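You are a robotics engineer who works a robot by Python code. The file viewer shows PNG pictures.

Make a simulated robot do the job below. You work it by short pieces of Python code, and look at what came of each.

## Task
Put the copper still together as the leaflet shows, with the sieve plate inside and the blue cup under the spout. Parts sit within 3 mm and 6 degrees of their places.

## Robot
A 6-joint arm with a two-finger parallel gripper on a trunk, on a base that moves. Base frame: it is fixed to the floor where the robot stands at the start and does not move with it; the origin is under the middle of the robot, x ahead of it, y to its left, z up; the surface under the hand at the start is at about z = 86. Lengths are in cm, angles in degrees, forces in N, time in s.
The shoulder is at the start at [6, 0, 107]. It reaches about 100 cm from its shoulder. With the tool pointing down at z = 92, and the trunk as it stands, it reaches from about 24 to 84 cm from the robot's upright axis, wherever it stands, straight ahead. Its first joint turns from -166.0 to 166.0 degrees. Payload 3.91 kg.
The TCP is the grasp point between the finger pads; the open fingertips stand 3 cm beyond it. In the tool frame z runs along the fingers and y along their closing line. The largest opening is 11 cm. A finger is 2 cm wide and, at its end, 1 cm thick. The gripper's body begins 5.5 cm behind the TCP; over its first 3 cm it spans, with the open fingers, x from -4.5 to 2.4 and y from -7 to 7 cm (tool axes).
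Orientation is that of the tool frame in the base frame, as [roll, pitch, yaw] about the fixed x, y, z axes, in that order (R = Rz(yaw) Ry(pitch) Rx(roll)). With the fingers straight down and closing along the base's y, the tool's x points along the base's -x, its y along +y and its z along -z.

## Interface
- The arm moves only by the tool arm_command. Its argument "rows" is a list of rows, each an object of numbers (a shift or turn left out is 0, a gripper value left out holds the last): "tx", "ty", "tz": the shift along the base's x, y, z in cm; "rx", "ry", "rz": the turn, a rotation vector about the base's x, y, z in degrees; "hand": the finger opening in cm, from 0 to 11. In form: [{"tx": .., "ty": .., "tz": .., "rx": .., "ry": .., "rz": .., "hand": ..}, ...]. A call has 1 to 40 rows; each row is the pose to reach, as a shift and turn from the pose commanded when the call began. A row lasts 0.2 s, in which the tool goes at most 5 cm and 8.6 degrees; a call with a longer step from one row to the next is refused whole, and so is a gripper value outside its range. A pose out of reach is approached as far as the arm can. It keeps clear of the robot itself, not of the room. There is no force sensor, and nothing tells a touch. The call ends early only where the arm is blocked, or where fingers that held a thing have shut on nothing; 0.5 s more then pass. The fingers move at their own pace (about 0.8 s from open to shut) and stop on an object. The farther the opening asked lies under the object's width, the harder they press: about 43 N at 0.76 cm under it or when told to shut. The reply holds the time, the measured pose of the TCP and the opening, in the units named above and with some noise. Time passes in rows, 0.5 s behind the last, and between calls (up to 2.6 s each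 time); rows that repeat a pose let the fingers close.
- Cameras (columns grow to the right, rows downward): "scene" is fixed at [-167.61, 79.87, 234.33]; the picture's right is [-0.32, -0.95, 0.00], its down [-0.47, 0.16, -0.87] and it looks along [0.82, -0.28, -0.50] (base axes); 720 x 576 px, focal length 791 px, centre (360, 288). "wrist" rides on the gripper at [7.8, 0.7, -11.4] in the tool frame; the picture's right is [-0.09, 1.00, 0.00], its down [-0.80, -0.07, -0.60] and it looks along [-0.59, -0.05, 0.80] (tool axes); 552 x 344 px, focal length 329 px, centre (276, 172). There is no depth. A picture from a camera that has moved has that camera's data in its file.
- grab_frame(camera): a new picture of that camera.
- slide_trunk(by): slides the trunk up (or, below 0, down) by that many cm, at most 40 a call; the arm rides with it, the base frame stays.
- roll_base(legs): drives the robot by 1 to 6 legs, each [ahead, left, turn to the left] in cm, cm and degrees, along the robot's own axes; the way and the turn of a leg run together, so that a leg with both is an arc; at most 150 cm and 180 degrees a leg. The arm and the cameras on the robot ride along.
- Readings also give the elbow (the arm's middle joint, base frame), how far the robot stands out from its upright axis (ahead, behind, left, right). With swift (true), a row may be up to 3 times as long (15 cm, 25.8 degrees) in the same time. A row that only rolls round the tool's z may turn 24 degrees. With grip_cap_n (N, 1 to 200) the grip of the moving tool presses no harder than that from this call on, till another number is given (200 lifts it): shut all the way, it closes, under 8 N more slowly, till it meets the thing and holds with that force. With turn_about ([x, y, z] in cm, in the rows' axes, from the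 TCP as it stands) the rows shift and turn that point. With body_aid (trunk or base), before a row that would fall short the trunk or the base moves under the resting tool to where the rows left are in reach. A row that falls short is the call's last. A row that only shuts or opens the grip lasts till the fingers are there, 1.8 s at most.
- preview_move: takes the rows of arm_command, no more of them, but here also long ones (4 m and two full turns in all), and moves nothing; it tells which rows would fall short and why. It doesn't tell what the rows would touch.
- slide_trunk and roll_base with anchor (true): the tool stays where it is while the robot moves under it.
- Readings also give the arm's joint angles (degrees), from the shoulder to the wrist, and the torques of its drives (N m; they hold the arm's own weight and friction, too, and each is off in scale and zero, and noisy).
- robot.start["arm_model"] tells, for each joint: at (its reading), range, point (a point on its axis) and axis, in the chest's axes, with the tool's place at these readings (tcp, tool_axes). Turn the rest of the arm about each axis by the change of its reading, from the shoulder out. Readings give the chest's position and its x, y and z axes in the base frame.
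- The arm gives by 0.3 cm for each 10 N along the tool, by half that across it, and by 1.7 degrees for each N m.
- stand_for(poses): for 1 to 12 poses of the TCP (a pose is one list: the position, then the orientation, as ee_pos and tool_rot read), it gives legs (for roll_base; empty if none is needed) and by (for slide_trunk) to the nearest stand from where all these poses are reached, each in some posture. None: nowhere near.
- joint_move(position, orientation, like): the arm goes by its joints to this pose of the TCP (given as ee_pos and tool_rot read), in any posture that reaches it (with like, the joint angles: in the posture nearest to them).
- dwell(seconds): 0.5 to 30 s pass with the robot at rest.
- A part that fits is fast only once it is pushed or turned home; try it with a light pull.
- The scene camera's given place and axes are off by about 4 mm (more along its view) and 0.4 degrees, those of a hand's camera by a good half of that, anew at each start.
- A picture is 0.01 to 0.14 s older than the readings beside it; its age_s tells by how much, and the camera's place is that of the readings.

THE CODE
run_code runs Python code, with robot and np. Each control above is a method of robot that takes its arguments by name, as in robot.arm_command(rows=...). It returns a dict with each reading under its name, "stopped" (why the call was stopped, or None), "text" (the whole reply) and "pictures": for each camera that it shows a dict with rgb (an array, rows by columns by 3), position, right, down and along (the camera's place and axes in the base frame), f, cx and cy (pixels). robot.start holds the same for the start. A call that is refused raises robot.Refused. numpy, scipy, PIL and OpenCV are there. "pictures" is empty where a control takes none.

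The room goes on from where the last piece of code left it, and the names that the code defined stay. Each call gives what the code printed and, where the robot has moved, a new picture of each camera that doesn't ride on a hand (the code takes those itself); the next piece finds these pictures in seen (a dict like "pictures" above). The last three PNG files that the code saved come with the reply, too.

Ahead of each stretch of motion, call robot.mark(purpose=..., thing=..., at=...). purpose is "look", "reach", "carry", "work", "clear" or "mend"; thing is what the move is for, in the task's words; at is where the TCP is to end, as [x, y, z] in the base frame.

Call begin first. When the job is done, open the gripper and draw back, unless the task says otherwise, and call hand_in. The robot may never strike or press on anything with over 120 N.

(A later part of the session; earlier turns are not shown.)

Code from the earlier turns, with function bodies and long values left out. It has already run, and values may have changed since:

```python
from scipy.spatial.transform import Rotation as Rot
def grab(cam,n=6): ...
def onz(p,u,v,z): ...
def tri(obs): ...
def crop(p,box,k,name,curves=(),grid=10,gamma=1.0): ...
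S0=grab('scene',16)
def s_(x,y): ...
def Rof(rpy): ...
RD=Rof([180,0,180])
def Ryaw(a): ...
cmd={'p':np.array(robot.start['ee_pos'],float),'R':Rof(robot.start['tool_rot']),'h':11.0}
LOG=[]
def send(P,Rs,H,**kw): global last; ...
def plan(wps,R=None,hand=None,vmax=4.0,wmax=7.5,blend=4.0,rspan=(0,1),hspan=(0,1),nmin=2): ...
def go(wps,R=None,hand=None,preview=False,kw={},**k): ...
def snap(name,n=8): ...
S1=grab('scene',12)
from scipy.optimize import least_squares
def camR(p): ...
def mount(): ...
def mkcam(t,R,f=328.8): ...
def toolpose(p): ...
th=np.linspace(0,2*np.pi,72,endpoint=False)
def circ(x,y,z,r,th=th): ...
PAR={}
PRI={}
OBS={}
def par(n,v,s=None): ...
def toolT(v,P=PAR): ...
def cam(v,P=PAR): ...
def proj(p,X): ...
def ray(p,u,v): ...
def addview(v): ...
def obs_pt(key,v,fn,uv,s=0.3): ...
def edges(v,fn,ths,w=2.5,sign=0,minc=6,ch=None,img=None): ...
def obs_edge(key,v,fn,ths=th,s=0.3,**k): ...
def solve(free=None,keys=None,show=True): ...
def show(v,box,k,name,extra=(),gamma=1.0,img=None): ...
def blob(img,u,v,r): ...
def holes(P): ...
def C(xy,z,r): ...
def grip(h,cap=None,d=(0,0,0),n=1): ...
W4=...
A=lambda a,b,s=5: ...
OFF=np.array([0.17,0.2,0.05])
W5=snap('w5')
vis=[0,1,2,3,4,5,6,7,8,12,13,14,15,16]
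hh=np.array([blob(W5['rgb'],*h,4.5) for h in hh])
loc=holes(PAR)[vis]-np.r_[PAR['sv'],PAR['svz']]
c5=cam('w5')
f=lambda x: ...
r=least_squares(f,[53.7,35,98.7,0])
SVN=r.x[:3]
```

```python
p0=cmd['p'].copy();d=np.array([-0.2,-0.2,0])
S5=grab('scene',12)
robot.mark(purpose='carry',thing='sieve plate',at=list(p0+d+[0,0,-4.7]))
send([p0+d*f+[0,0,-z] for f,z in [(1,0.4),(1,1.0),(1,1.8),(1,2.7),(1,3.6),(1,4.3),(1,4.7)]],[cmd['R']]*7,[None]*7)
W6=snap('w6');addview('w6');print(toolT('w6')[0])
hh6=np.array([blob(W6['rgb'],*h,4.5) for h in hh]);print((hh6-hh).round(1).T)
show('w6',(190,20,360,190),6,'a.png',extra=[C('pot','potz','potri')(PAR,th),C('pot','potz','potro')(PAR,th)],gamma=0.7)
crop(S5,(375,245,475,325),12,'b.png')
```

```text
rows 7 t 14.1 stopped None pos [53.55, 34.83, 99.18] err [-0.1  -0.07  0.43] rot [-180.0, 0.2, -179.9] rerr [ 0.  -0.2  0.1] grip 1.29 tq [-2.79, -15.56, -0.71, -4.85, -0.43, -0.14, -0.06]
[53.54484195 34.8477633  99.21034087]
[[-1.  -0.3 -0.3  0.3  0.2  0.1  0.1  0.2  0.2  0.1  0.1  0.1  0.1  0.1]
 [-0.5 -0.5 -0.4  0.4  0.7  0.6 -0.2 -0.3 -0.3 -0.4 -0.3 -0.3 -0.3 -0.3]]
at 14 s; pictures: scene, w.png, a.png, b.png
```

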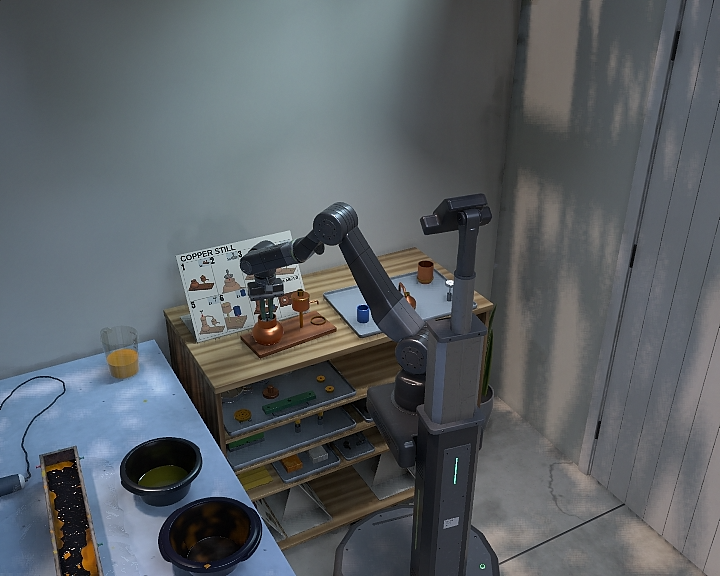

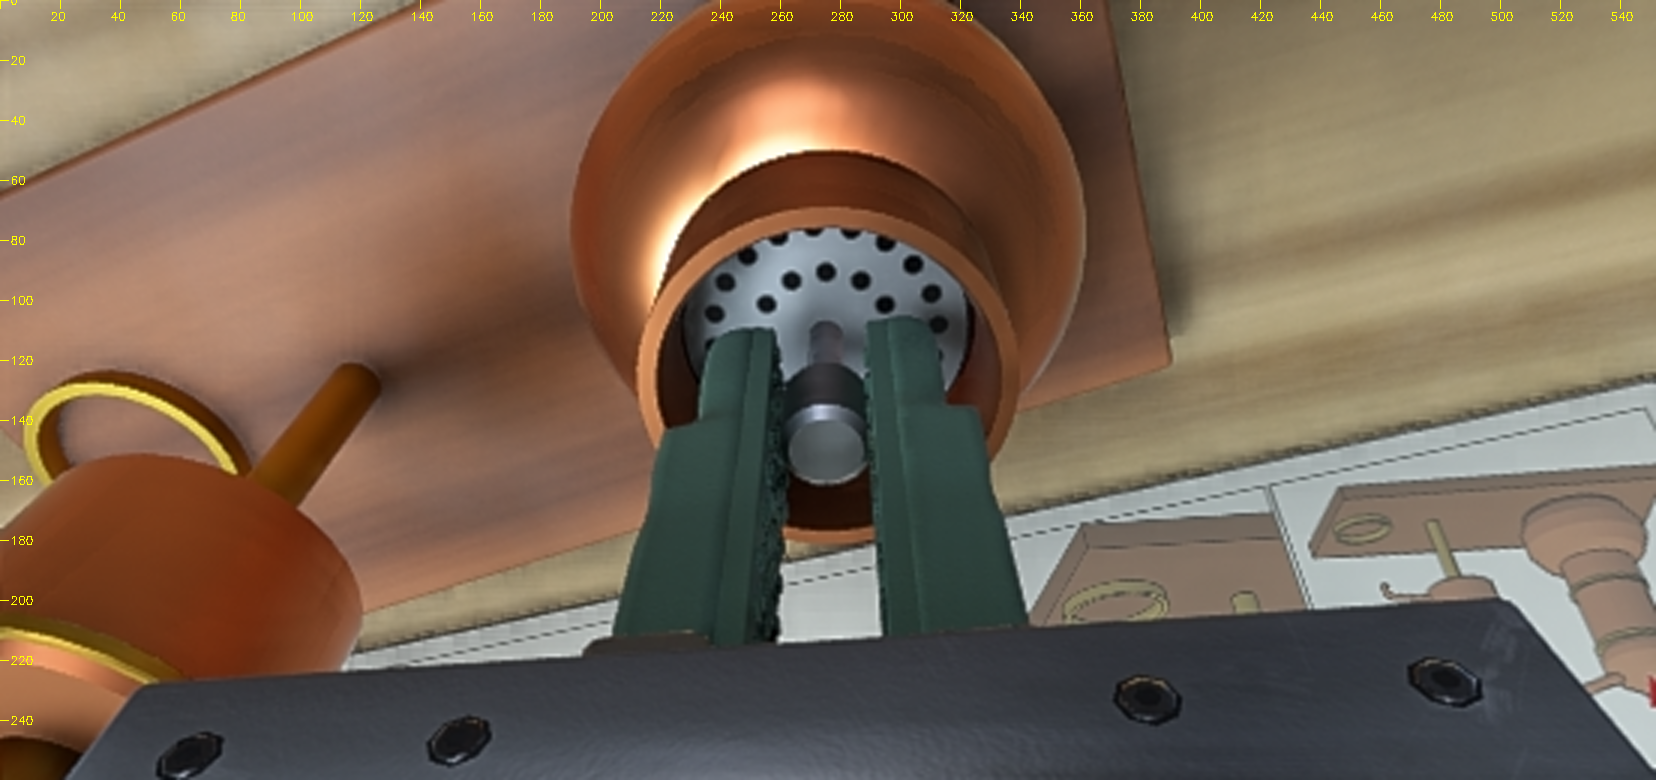

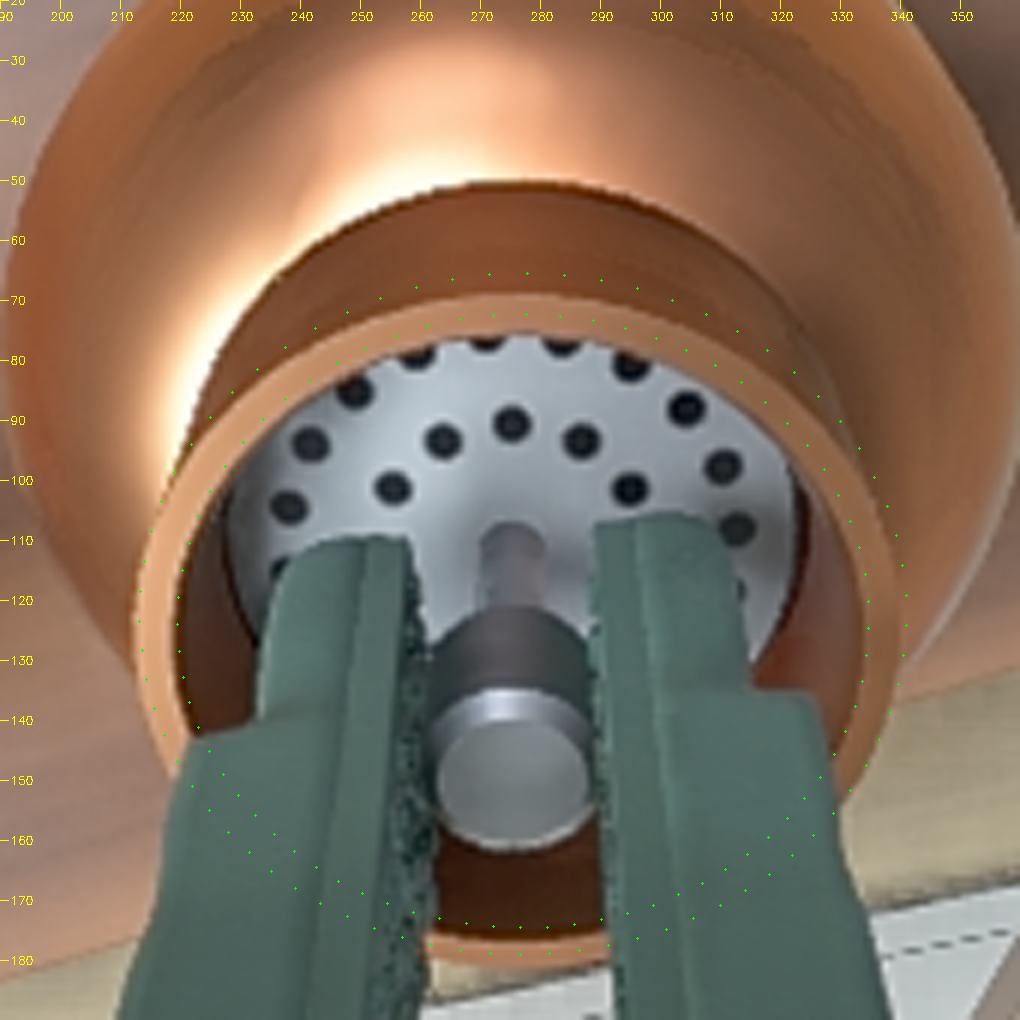

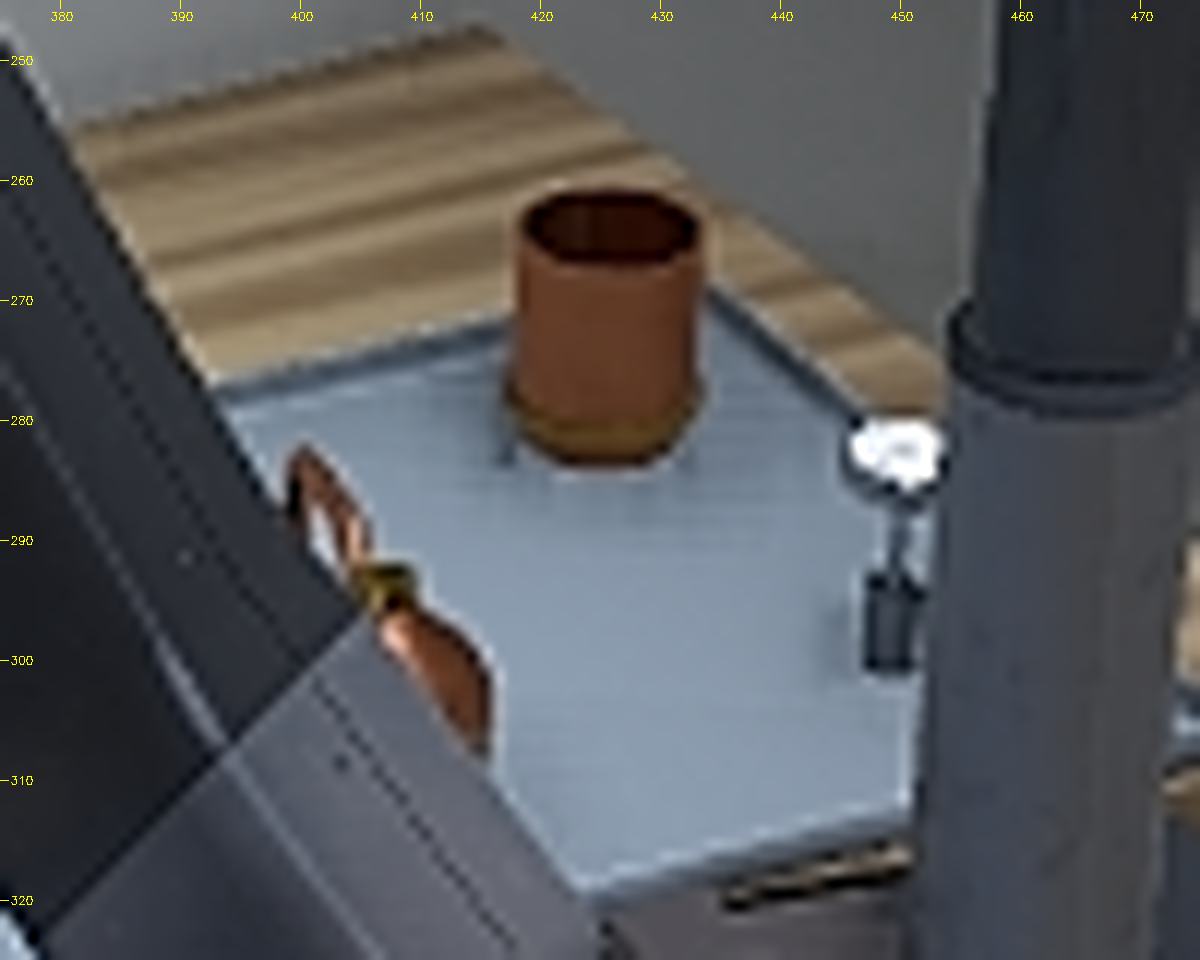

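```python
par('n_w6',np.zeros(6),np.array([0.15]*3+[0.25]*3))
obs_pt('c2','w6',lambda P:np.r_[P['c2'],P['bz']],(1172/3,365/3),0.7)
for it in range(2):
    w=4.5 if it==0 else 1.5
    obs_edge('poti','w6',C('pot','potz','potri'),sign=1,ch=[1,0,-1],w=w,ths=np.r_[A(90,275),A(-12,14,3)])
    obs_edge('poto','w6',C('pot','potz','potro'),sign=-1,w=w,ths=A(120,235))
    if it:
        obs_edge('ringo','w6',C('ring','ringz','ringro'),sign=-1,w=2.5,ths=A(130,300))
        obs_edge('ringi','w6',C('ring','ringz','ringri'),sign=1,w=2.5,ths=A(130,300))
    solve(free=['n_w6'],keys=lambda k:k[1]=='w6',show=it==1)
c6=cam('w6');sel=[0,1,2,7,8,9,10,11,12,13]
f=lambda x:(proj(c6,Rot.from_euler('z',x[3]).apply(loc[sel])+x[:3])-(hh[sel]+[0.1,-0.3])).ravel()
r=least_squares(f,[53.7,35,94.7,0]);print('sieve now',r.x,np.abs(r.fun).max(),'tool',toolT('w6')[0],cmd['p'])
for l in LOG: print(l[2]['chest position'],l[2]['chest axes'][2],l[2]['robot x, y, heading'])
show('w6',(0,20,400,200),4,'a.png',extra=[circ(*r.x[:3],2.53),C('pot','ledz','potri')(PAR,th)],gamma=0.7)
crop(W4,(310,0,420,95),11,'b.png',gamma=0.5)
```

```text
cost 9.0
n_w6 [-0.14   0.053 -0.025 -0.01  -0.023  0.026] +- [0.01 0.   0.02 0.04 0.14 0.06]
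{'c2@w6': 0.15, 'poti@w6': 0.16, 'poto@w6': 0.19, 'ringo@w6': 0.17, 'ringi@w6': 0.11}
sieve now [ 5.35090025e+01  3.49054410e+01  9.44132799e+01 -1.50210445e-03] 0.15859063478895052 tool [53.40524082 34.90104725 99.18527877] [53.65 34.9  98.75]
[0.13, 0.05, 107.08] [0.0013, 0.0002, 1.0] [0.06, -0.39, 0.1]
[0.17, 0.05, 107.08] [0.0017, 0.0002, 1.0] [0.06, -0.39, 0.1]
[0.16, 0.05, 107.08] [0.0016, 0.0002, 1.0] [0.06, -0.39, 0.1]
[0.05, 0.05, 107.06] [0.0011, 0.0011, 1.0] [0.06, -0.39, 0.1]
[0.05, 0.08, 107.06] [0.0011, 0.0014, 1.0] [0.06, -0.39, 0.1]
[0.0, 0.04, 107.09] [0.0006, 0.001, 1.0] [0.06, -0.39, 0.1]
at 14 s; pictures: a.png, b.png
```

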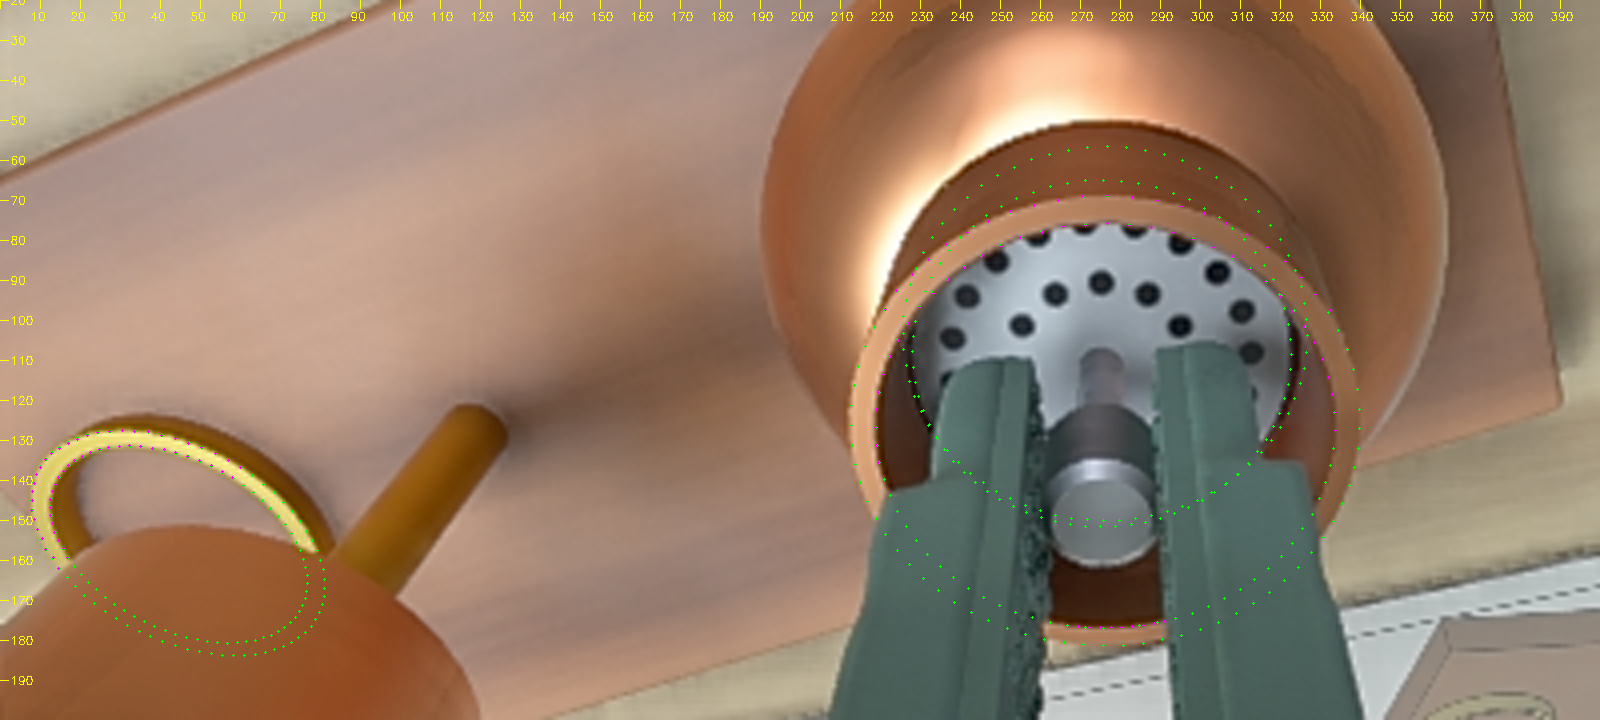

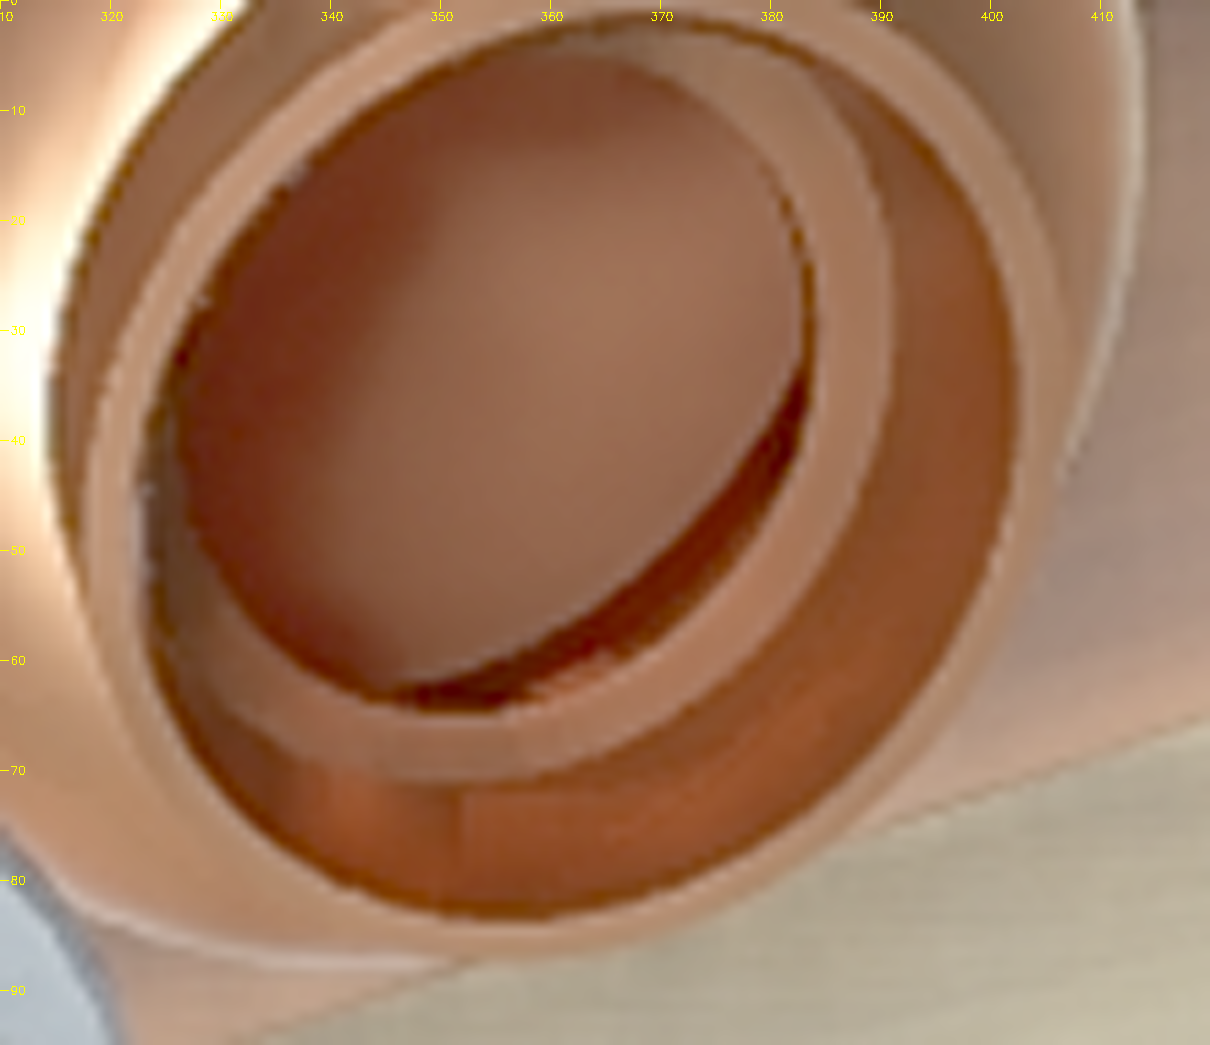

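```python
par('ledro',2.72);PAR['ledz'][:]=93.98;PAR['ledri'][:]=2.15
for v in ('w0','w4'):
    obs_edge('ledi',v,C('pot','ledz','ledri'),sign=1,w=1.8,ths=A(-90,180 if v=='w4' else 150),ch=[-0.3,1,0.3],minc=3)
    obs_edge('ledo',v,C('pot','ledz','ledro'),sign=-1,w=1.5,ths=A(-30,130))
solve(show=['dr','dt','pot','potz','ledz','ledri','ledro','soc','socz','svz','ringz','bz'])
G=lambda a,b:np.r_[PAR[a],PAR[b]]
kn=[(G('pot','potz'),s_(352,407)),(G('soc','socz'),s_(718,113)),(G('ring','ringz'),s_(917,441)),(G('cup','cupz'),s_(1409,303)),(G('sv','knz'),s_(1332,236)),(G('sv','svz'),s_(1332,330)),(G('c1','bz'),s_(1118,528)),(G('c2','bz'),s_(57,617)),(G('c3','bz'),s_(890,337)),(toolT('w1')[0]+[0,0,-3],(S1,315+347/9,235+378/9))]
def scam(x):
    c=dict(S0);R=Rot.from_rotvec(x[:3],degrees=True)
    for k in('right','down','along'):c[k]=R.apply(S0[k])
    c['position']=S0['position']+x[3:];return c
r=least_squares(lambda x:np.r_[np.ravel([proj(scam(x),X)-o[1:] for X,o in kn])/0.4,x[:3]/0.5,x[3:]/0.6],np.zeros(6));print(r.x,(r.fun[:-6]*0.4).round(1))
SC=scam(r.x)
print('col base',onz(SC,425.3,280.6,86.5),'thermo base',onz(SC,449.2,300,86.5))
cb=onz(SC,425.3,280.6,86.5)
for z in (93,93.5,94): print(z,proj(SC,[cb[0],cb[1],z]))
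c1=cam('w1')
print('head top',tri([(SC,407,293),(c1,-3,60)]))
print('col flange edge',onz(c1,29,209,87.8),onz(c1,0,184,87.8),'pipe end',onz(c1,87,156,87),'head flange',onz(c1,84,48,87.8))
tb=onz(SC,449.2,300,86.5)
for z in (93,94,95): print(z,proj(SC,[tb[0],tb[1],z]))
```

```text
cost 124.7
dr [-0.12   0.138 -0.283] +- [0.06 0.1  0.08]
dt [-0.063 -0.065  0.068] +- [0.06 0.02 0.1 ]
svz [86.89] +- [0.12]
ringz [88.437] +- [0.11]
bz [87.605] +- [0.16]
pot [53.665 34.947] +- [0.07 0.03]
potz [96.309] +- [0.13]
ledz [93.835] +- [0.13]
ledri [2.205] +- [0.01]
soc [57.215 22.34 ] +- [0.06 0.03]
socz [102.357] +- [0.11]
ledro [2.733] +- [0.01]
{'fing@tool': 0.28, 'holes@w0': 0.19, 'holes@w1': 0.07, 'holes@w2': 0.07, 'c3@w0': 0.05, 'c3@w1': 0.04, 'lf@w0': 0.09, 'lf@w1': 0.06, 'cupi@w0': 0.39, 'cupi@w1': 0.18, 'cupi@w2': 0.1, 'ringo@w0': 0.21, 'ringo@w1': 0.22, 'knob@w1': 0.19, 'knob@w2': 0.13, 'svedge@w2': 0.17, 'c1@w0': 0.09, 'c1@w4': 0.07, 'c2@w0': 0.16, 'c2@w4': 0.09, 'poti@w0': 0.15, 'soci@w0': 0.16, 'soco@w0': 0.16, 'ledi@w0': 0.24, 'ledo@w0': 0.18, 'poti@w4': 0.21, 'soci@w4': 0.13, 'soco@w4': 0.18, 'ledi@w4': 0.27, 'ledo@w4': 0.19, 'ringo@w4': 0.21, 'ringi@w4': 0.19, 'ringi@w0': 0.18, 'ringi@w1': 0.15, 'c2@w5': 0.15, 'poti@w5': 0.22, 'poto@w5': 0.1, 'soci@w5': 0.27, 'soco@w5': 0.27, 'ringo@w5': 0.12, 'ringi@w5': 0.46, 'c2@w6': 0.05, 'poti@w6': 0.14, 'poto@w6': 0.18, 'ringo@w6': 0.16, 'ringi@w6': 0.1}
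[-0.80731725 -0.11824718  0.02920338 -0.18276548 -0.16833497  0.02466573] [ 0.1  0.1  0.3  0.3 -0.1 -0.1  0.1  0.4  0.2 -0.5  0.1 -0.1  0.1  0.3
  0.  -0.1 -0.5  0.3 -0.2 -0.6]
col base [ 77.23866633 -32.5588862   86.5       ] thermo base [ 60.80018205 -35.21056144  86.5       ]
93 [426.22115426 265.76065078]
93.5 [426.29145726 264.60542114]
94 [426.36187449 263.44831438]
head top (array([ 58.38761035, -17.02020524,  93.91038498]), [array([-0.1 ,  0.13]), array([-0.94,  0.31])])
col flange edge [ 77.20403362 -28.72225896  87.8       ] [ 73.2490863  -30.00610558  87.8       ] pipe end [ 70.84747446 -19.12528317  87.        ] head flange [ 59.47921671 -14.08677745  87.8       ]
93 [450.42213596 284.7231649 ]
94 [450.61009947 282.34128376]
95 [450.79870177 279.95130786]
at 14 s; pictures: none, as the robot has not moved
```

```python
def Rl(yaw,lean): # lean>0: fingers point away from the camera side
    return Rot.from_euler('z',yaw,degrees=True)*Rot.from_euler('y',-lean,degrees=True)*RD
Rc=Rl(-20,16);zc=Rc.apply([0,0,1]);print(zc)
colg=np.array([76.8,-32.1,91.6])-1.5*zc
pre=colg-12*zc;print(colg,pre)
p0=cmd['p']
go([[p0[0],p0[1],109],[58,15,110],[68,-22,109],pre],R=Rc,hand=9,blend=5,rspan=(0.15,1),hspan=(0.2,0.9),preview=True)
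r=send([pre,colg,colg+[0,0,10]],[Rc]*3,[None]*3,preview=True)
```

```text
[ 0.25901439 -0.09427353 -0.9612617 ]
[ 76.41147842 -31.95858971  93.04189254] [ 73.30330574 -30.82730737 104.5770329 ]
23 rows every row is in reach
3 rows every row is in reach
at 14 s; pictures: scene
```

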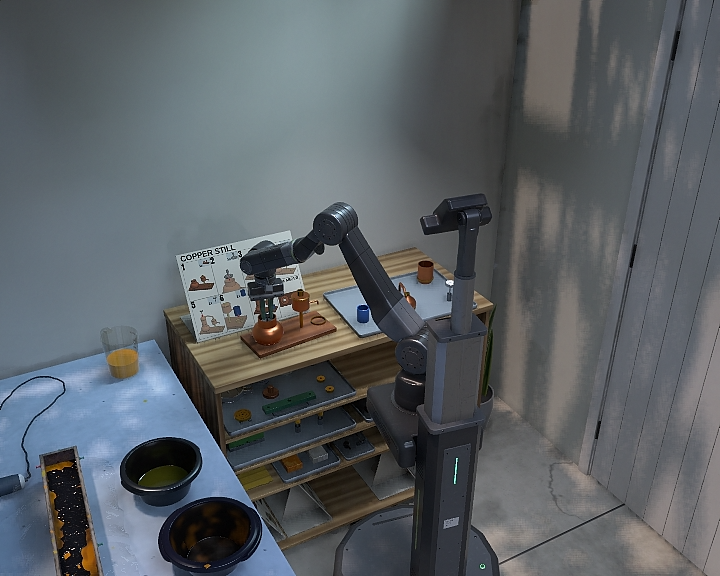

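```python
p0=cmd['p'].copy()
robot.mark(purpose='clear',thing='sieve plate',at=[p0[0],p0[1],108])
send([p0+[0,0,0.3]]*3+[p0+[0,0,z] for z in (1.0,3,5.8,8.2,9.3)],[cmd['R']]*8,[2.3]*8)
W7=snap('w7');addview('w7')
show('w7',(200,0,350,130),7,'a.png',extra=[C('pot','potz','potri')(PAR,th),circ(*PAR['pot'],94.4,2.0),circ(*PAR['pot'],94.4+3.76,0.55)],gamma=0.8)
robot.mark(purpose='reach',thing='column',at=list(colg))
go([[55,25,110.5],[68,-22,109],pre],R=Rc,hand=9,blend=8,hspan=(0.1,0.8))
W8=snap('w8');addview('w8')
```

```text
rows 8 t 16.1 stopped None pos [53.34, 34.75, 107.96] err [-0.31 -0.15 -0.09] rot [180.0, -0.2, -179.9] rerr [-0.   0.2  0.1] grip 2.28 tq [-2.04, -19.65, -0.08, -8.26, -1.09, 0.15, -0.2]
rows 21 t 21.3 stopped None pos [73.27, -30.97, 104.57] err [-0.03 -0.14 -0.01] rot [179.9, 16.0, 160.1] rerr [ 0.09 -0.03  0.13] grip 8.98 tq [-1.61, -25.32, -0.95, -8.61, -1.26, -0.37, -0.13]
at 21 s; pictures: scene, a.png, w.png
```

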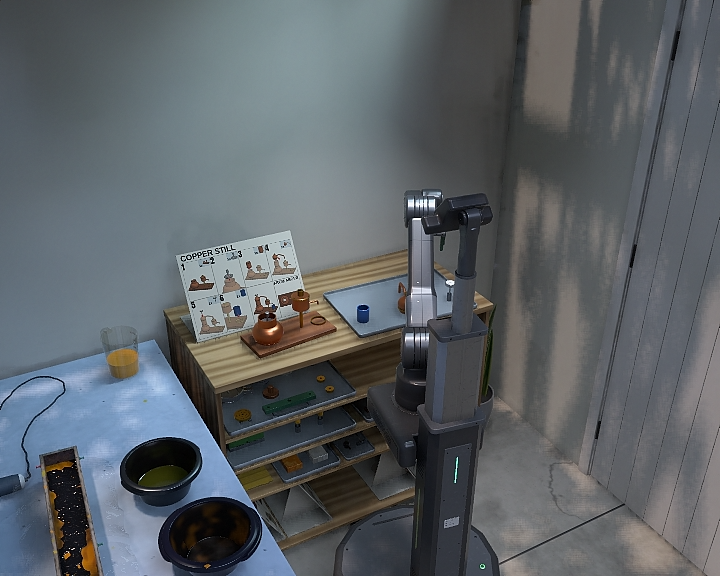

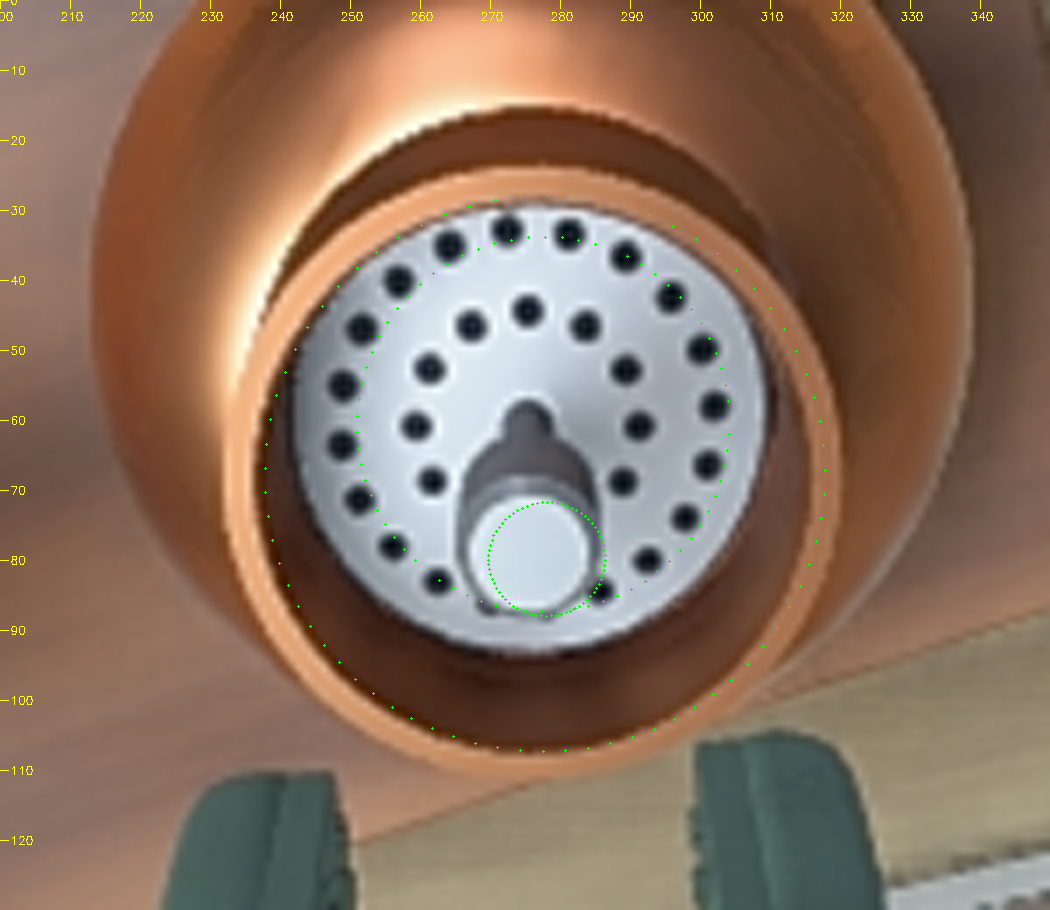

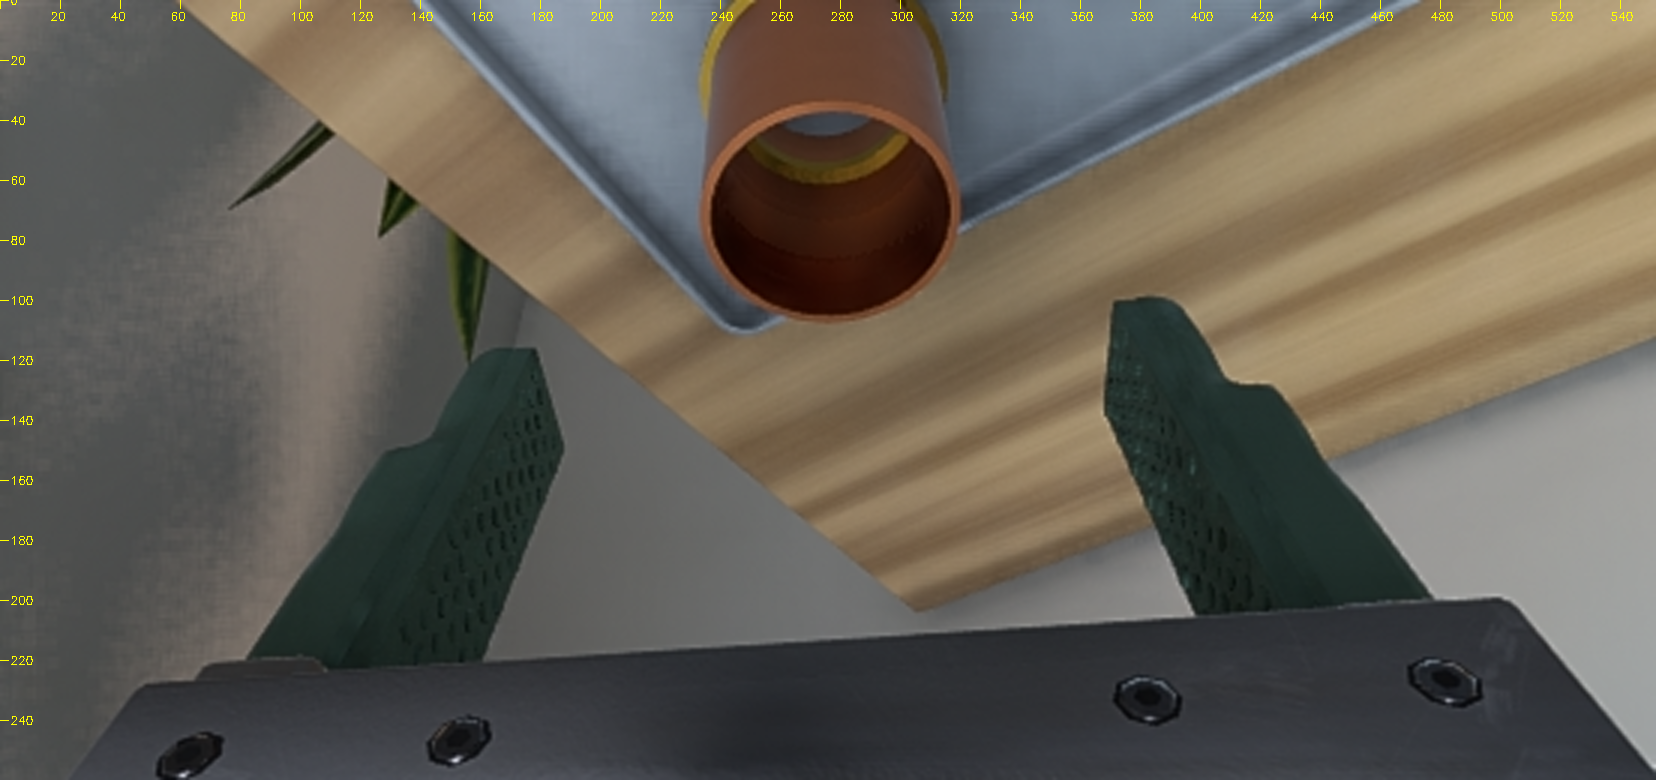

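```python
NS=[0.06]*3+[0.08]*3
for n in PAR:
    if n.startswith('n_') and n!='n_w6': PRI[n]=(np.zeros(6),np.array(NS))
obs_edge('poti','w7',C('pot','potz','potri'),sign=1,ch=[1,0,-1],w=3)
c8=cam('w8')
X8,r=tri([(c8,830/3,215/3),(SC,425.9,263.9)]);print(X8,r)
par('col',X8[:2]);par('colz',X8[2]);par('colri',2.8);par('colro',3.05)
OBS['colS','tool']=(lambda P,c:proj(SC,np.r_[P['col'],P['colz']])-[425.9,263.9],0.6)
for it in range(2):
    obs_edge('coli','w8',C('col','colz','colri'),sign=1,ch=[1,0,-0.5],w=3 if it==0 else 1.5)
    obs_edge('colo','w8',C('col','colz','colro'),sign=-1,ch=[1,-1,0],w=3 if it==0 else 1.5)
    solve(free=['col','colz','colri','colro'],keys=lambda k:k[0].startswith('col'),show=it==1)
show('w8',(210,0,340,120),7,'a.png',extra=[circ(*PAR['col'],88.1,3.35)])
show('w1',(0,150,80,250),8,'b.png',extra=[circ(*PAR['col'],88.1,3.35),circ(*PAR['col'],86.45,2.6)])
```

```text
[ 75.78349223 -31.78600543  94.64458362] [array([0.92, 0.03]), array([0.18, 0.03])]
cost 2.6
col [ 76.07  -31.965] +- [0.27 0.11]
colz [94.472] +- [0.41]
colri [2.674] +- [0.06]
colro [2.925] +- [0.06]
{'colS@tool': 0.21, 'coli@w8': 0.1, 'colo@w8': 0.14}
at 21 s; pictures: a.png, b.png
```

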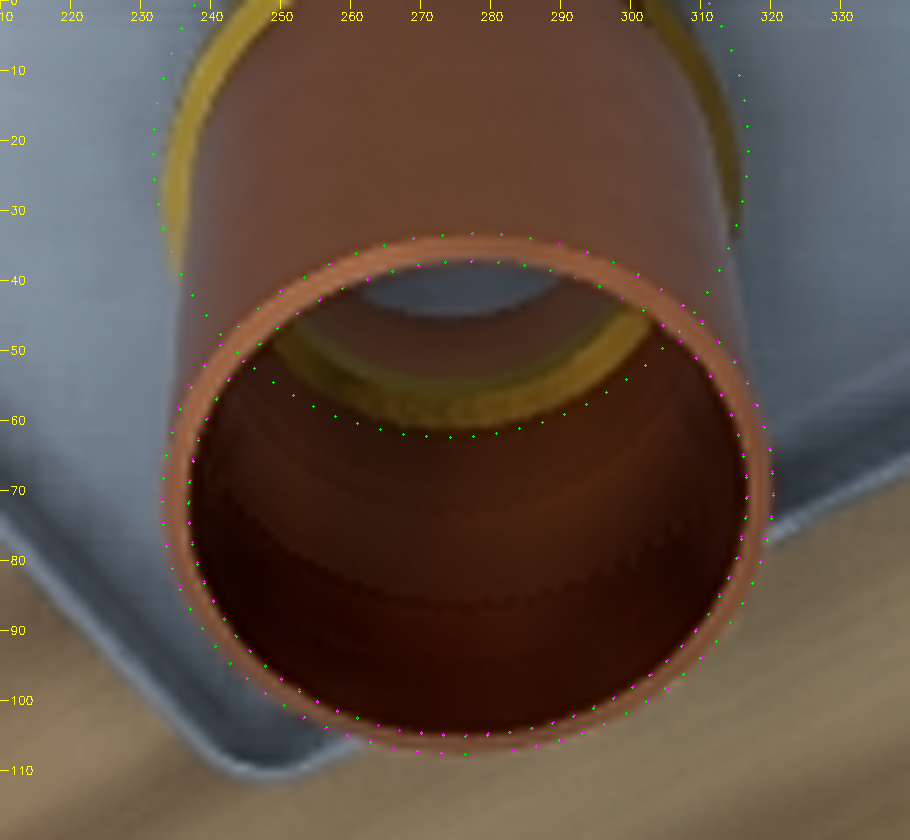

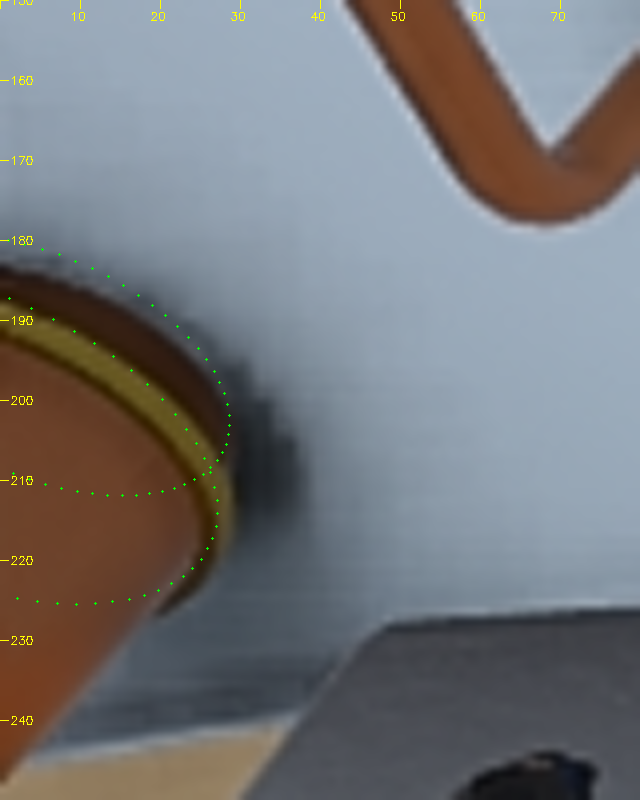

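```python
colg=np.array([76.5,-32.12,91.6])-1.5*zc
robot.mark(purpose='reach',thing='column',at=list(colg))
go([colg+[0.08,0.1,0.03]],hand=8.4,vmax=3)
W9=snap('w9');addview('w9');print(toolT('w9')[0])
show('w9',(170,30,380,230),5,'a.png',extra=[circ(76.5,-32.12,93.8,2.76),circ(76.5,-32.12,93.8,3.02),circ(76.5,-32.12,88.1,3.3)],gamma=0.8)
```

```text
rows 7 t 23.2 stopped None pos [75.94, -31.96, 93.1] err [-0.25 -0.08  0.03] rot [179.9, 15.7, 160.0] rerr [0.19 0.25 0.03] grip 8.39 tq [-1.31, -27.22, -0.65, -8.63, -1.14, -0.21, -0.21]
[ 75.9529031  -31.98151403  93.07013438]
at 23 s; pictures: scene, w.png, a.png
```

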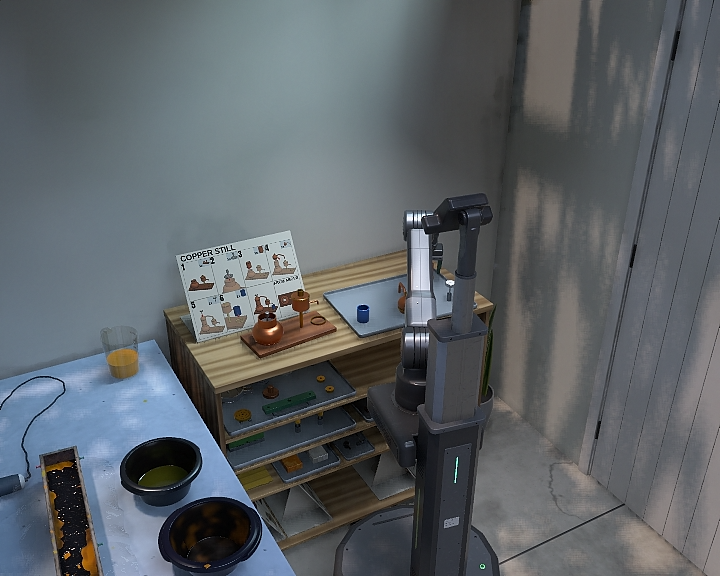

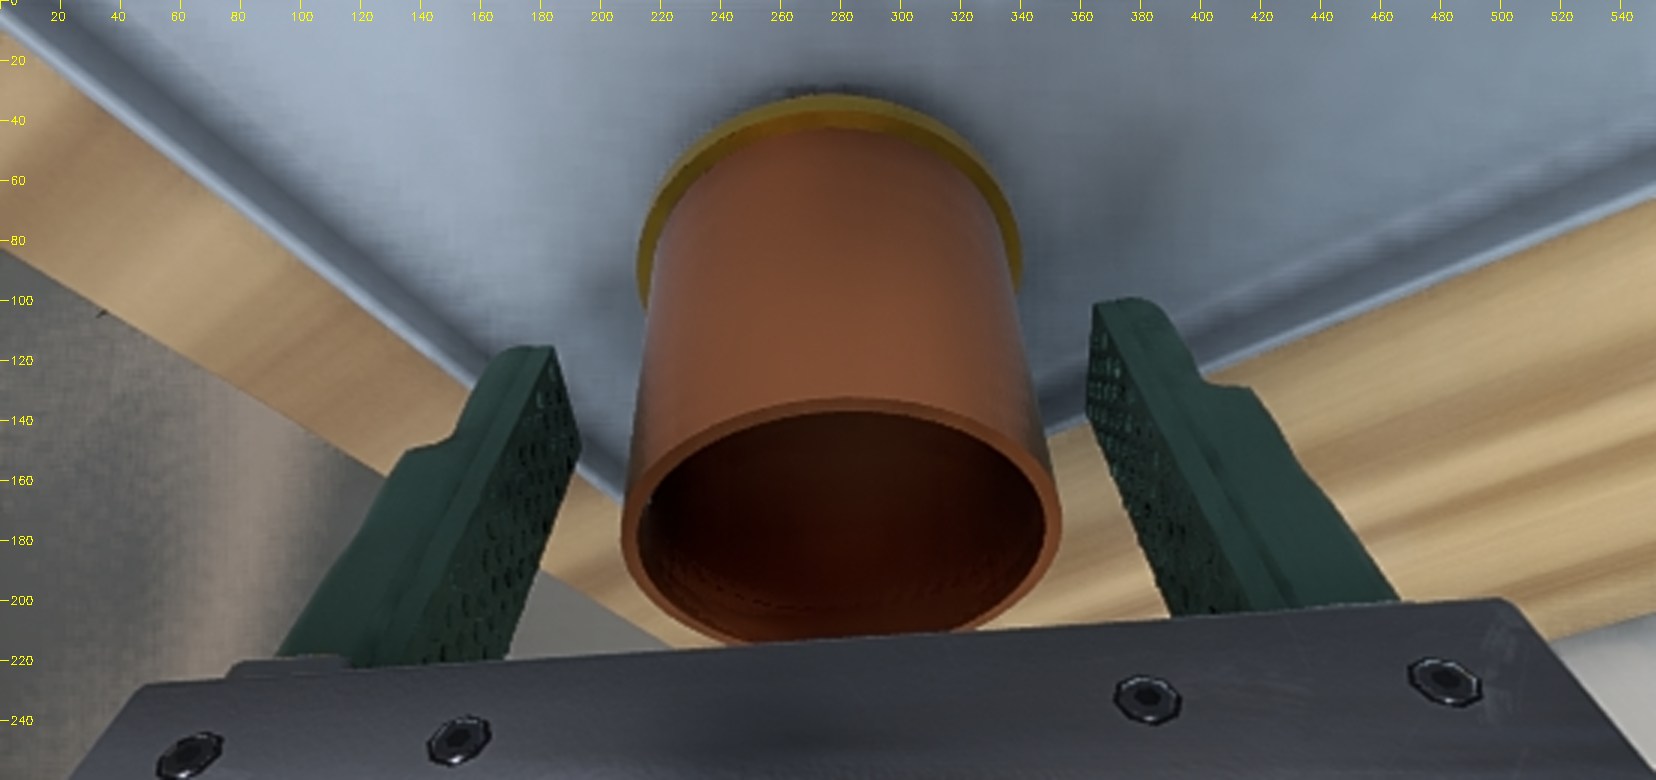

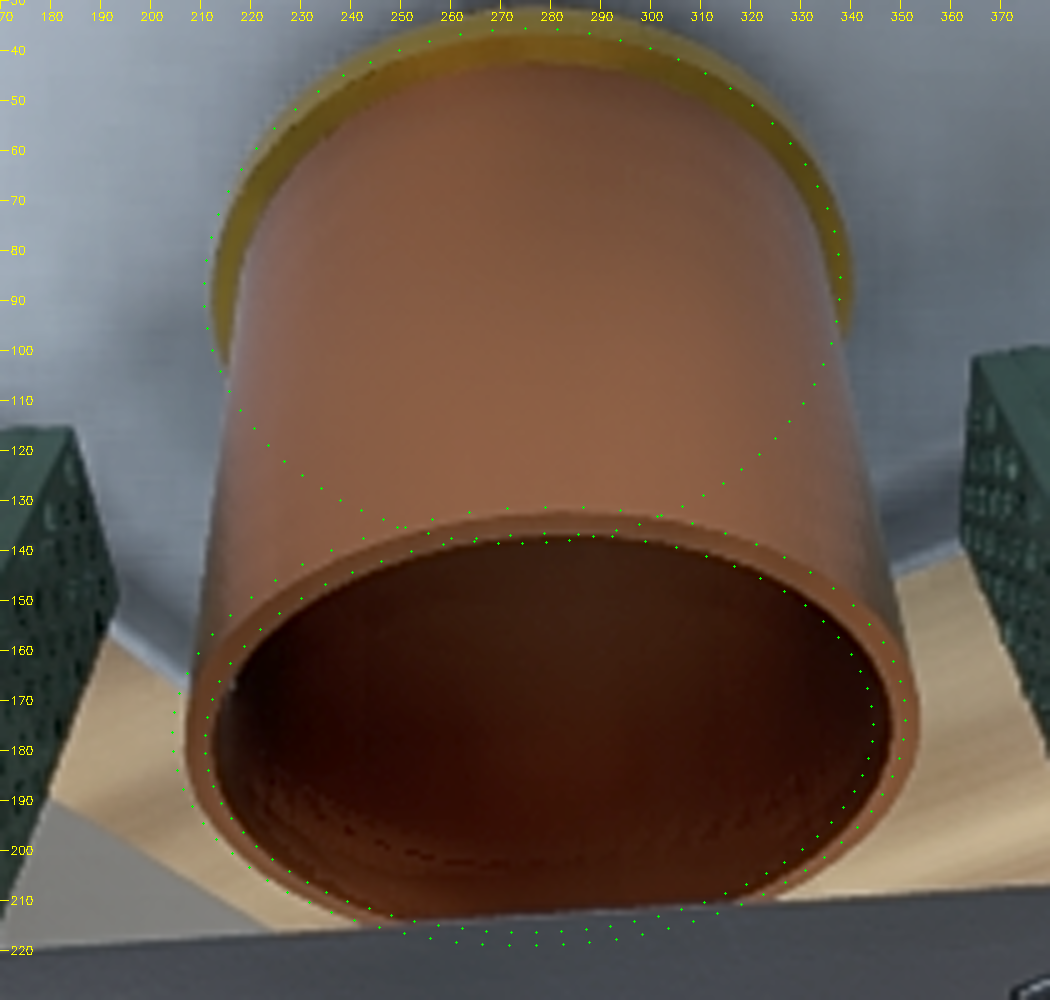

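```python
PAR['col'][:]=[76.53,-32.03];PAR['colz'][:]=93.8;PAR['colri'][:]=2.78;PAR['colro'][:]=3.02
par('cflz',88.1);par('cflr',3.3)
obs_edge('coli','w9',C('col','colz','colri'),sign=1,ch=[1,0,-0.5],w=2.5,ths=A(25,295))
obs_edge('colo','w9',C('col','colz','colro'),w=2.5,ths=np.r_[A(30,80),A(115,205),A(240,290)],minc=4)
obs_edge('colb','w9',C('col','cflz','colro'),w=3,ths=A(95,230),sign=1,ch=[0,1,-1])
solve(show=['dr','dt','col','colz','colri','colro','cflz','n_w8','n_w9','pot','potz','soc','socz'])
t,R=toolT('w9');print('axis in tool',R.T@(np.r_[PAR['col'],91.6]-t))
show('w9',(170,20,380,230),5,'a.png',gamma=0.8)
show('w1',(0,150,80,250),8,'b.png',extra=[circ(*PAR['col'],PAR['cflz'][0],3.33),circ(*PAR['col'],86.4,2.55)])
```

```text
cost 140.6
dr [-0.125 -0.017 -0.211] +- [0.06 0.09 0.09]
dt [-0.022 -0.056  0.071] +- [0.06 0.02 0.1 ]
pot [53.696 34.916] +- [0.07 0.03]
potz [96.34] +- [0.13]
soc [57.203 22.334] +- [0.06 0.04]
socz [102.394] +- [0.11]
n_w8 [-0.004  0.071 -0.008  0.016  0.007  0.007] +- [0.04 0.04 0.06 0.08 0.08 0.08]
col [ 76.405 -32.025] +- [0.12 0.06]
colz [93.995] +- [0.14]
colri [2.756] +- [0.02]
colro [2.995] +- [0.02]
n_w9 [ 0.012 -0.069  0.021 -0.027 -0.071 -0.001] +- [0.04 0.04 0.06 0.06 0.07 0.08]
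cflz [88.44] +- [0.17]
{'fing@tool': 0.25, 'holes@w0': 0.19, 'holes@w1': 0.07, 'holes@w2': 0.07, 'c3@w0': 0.03, 'c3@w1': 0.02, 'lf@w0': 0.07, 'lf@w1': 0.05, 'cupi@w0': 0.37, 'cupi@w1': 0.18, 'cupi@w2': 0.1, 'ringo@w0': 0.21, 'ringo@w1': 0.22, 'knob@w1': 0.18, 'knob@w2': 0.13, 'svedge@w2': 0.18, 'c1@w0': 0.09, 'c1@w4': 0.07, 'c2@w0': 0.14, 'c2@w4': 0.1, 'poti@w0': 0.15, 'soci@w0': 0.16, 'soco@w0': 0.15, 'ledi@w0': 0.24, 'ledo@w0': 0.18, 'poti@w4': 0.22, 'soci@w4': 0.12, 'soco@w4': 0.19, 'ledi@w4': 0.26, 'ledo@w4': 0.19, 'ringo@w4': 0.21, 'ringi@w4': 0.19, 'ringi@w0': 0.18, 'ringi@w1': 0.14, 'c2@w5': 0.25, 'poti@w5': 0.22, 'poto@w5': 0.09, 'soci@w5': 0.26, 'soco@w5': 0.27, 'ringo@w5': 0.11, 'ringi@w5': 0.46, 'c2@w6': 0.14, 'poti@w6': 0.14, 'poto@w6': 0.18, 'ringo@w6': 0.16, 'ringi@w6': 0.1, 'poti@w7': 0.15, 'colS@tool': 0.51, 'coli@w8': 0.17, 'colo@w8': 0.19, 'coli@w9': 0.15, 'colo@w9': 0.16, 'colb@w9': 0.18}
axis in tool [0.01700984 0.17054269 1.54529385]
at 23 s; pictures: a.png, b.png
```

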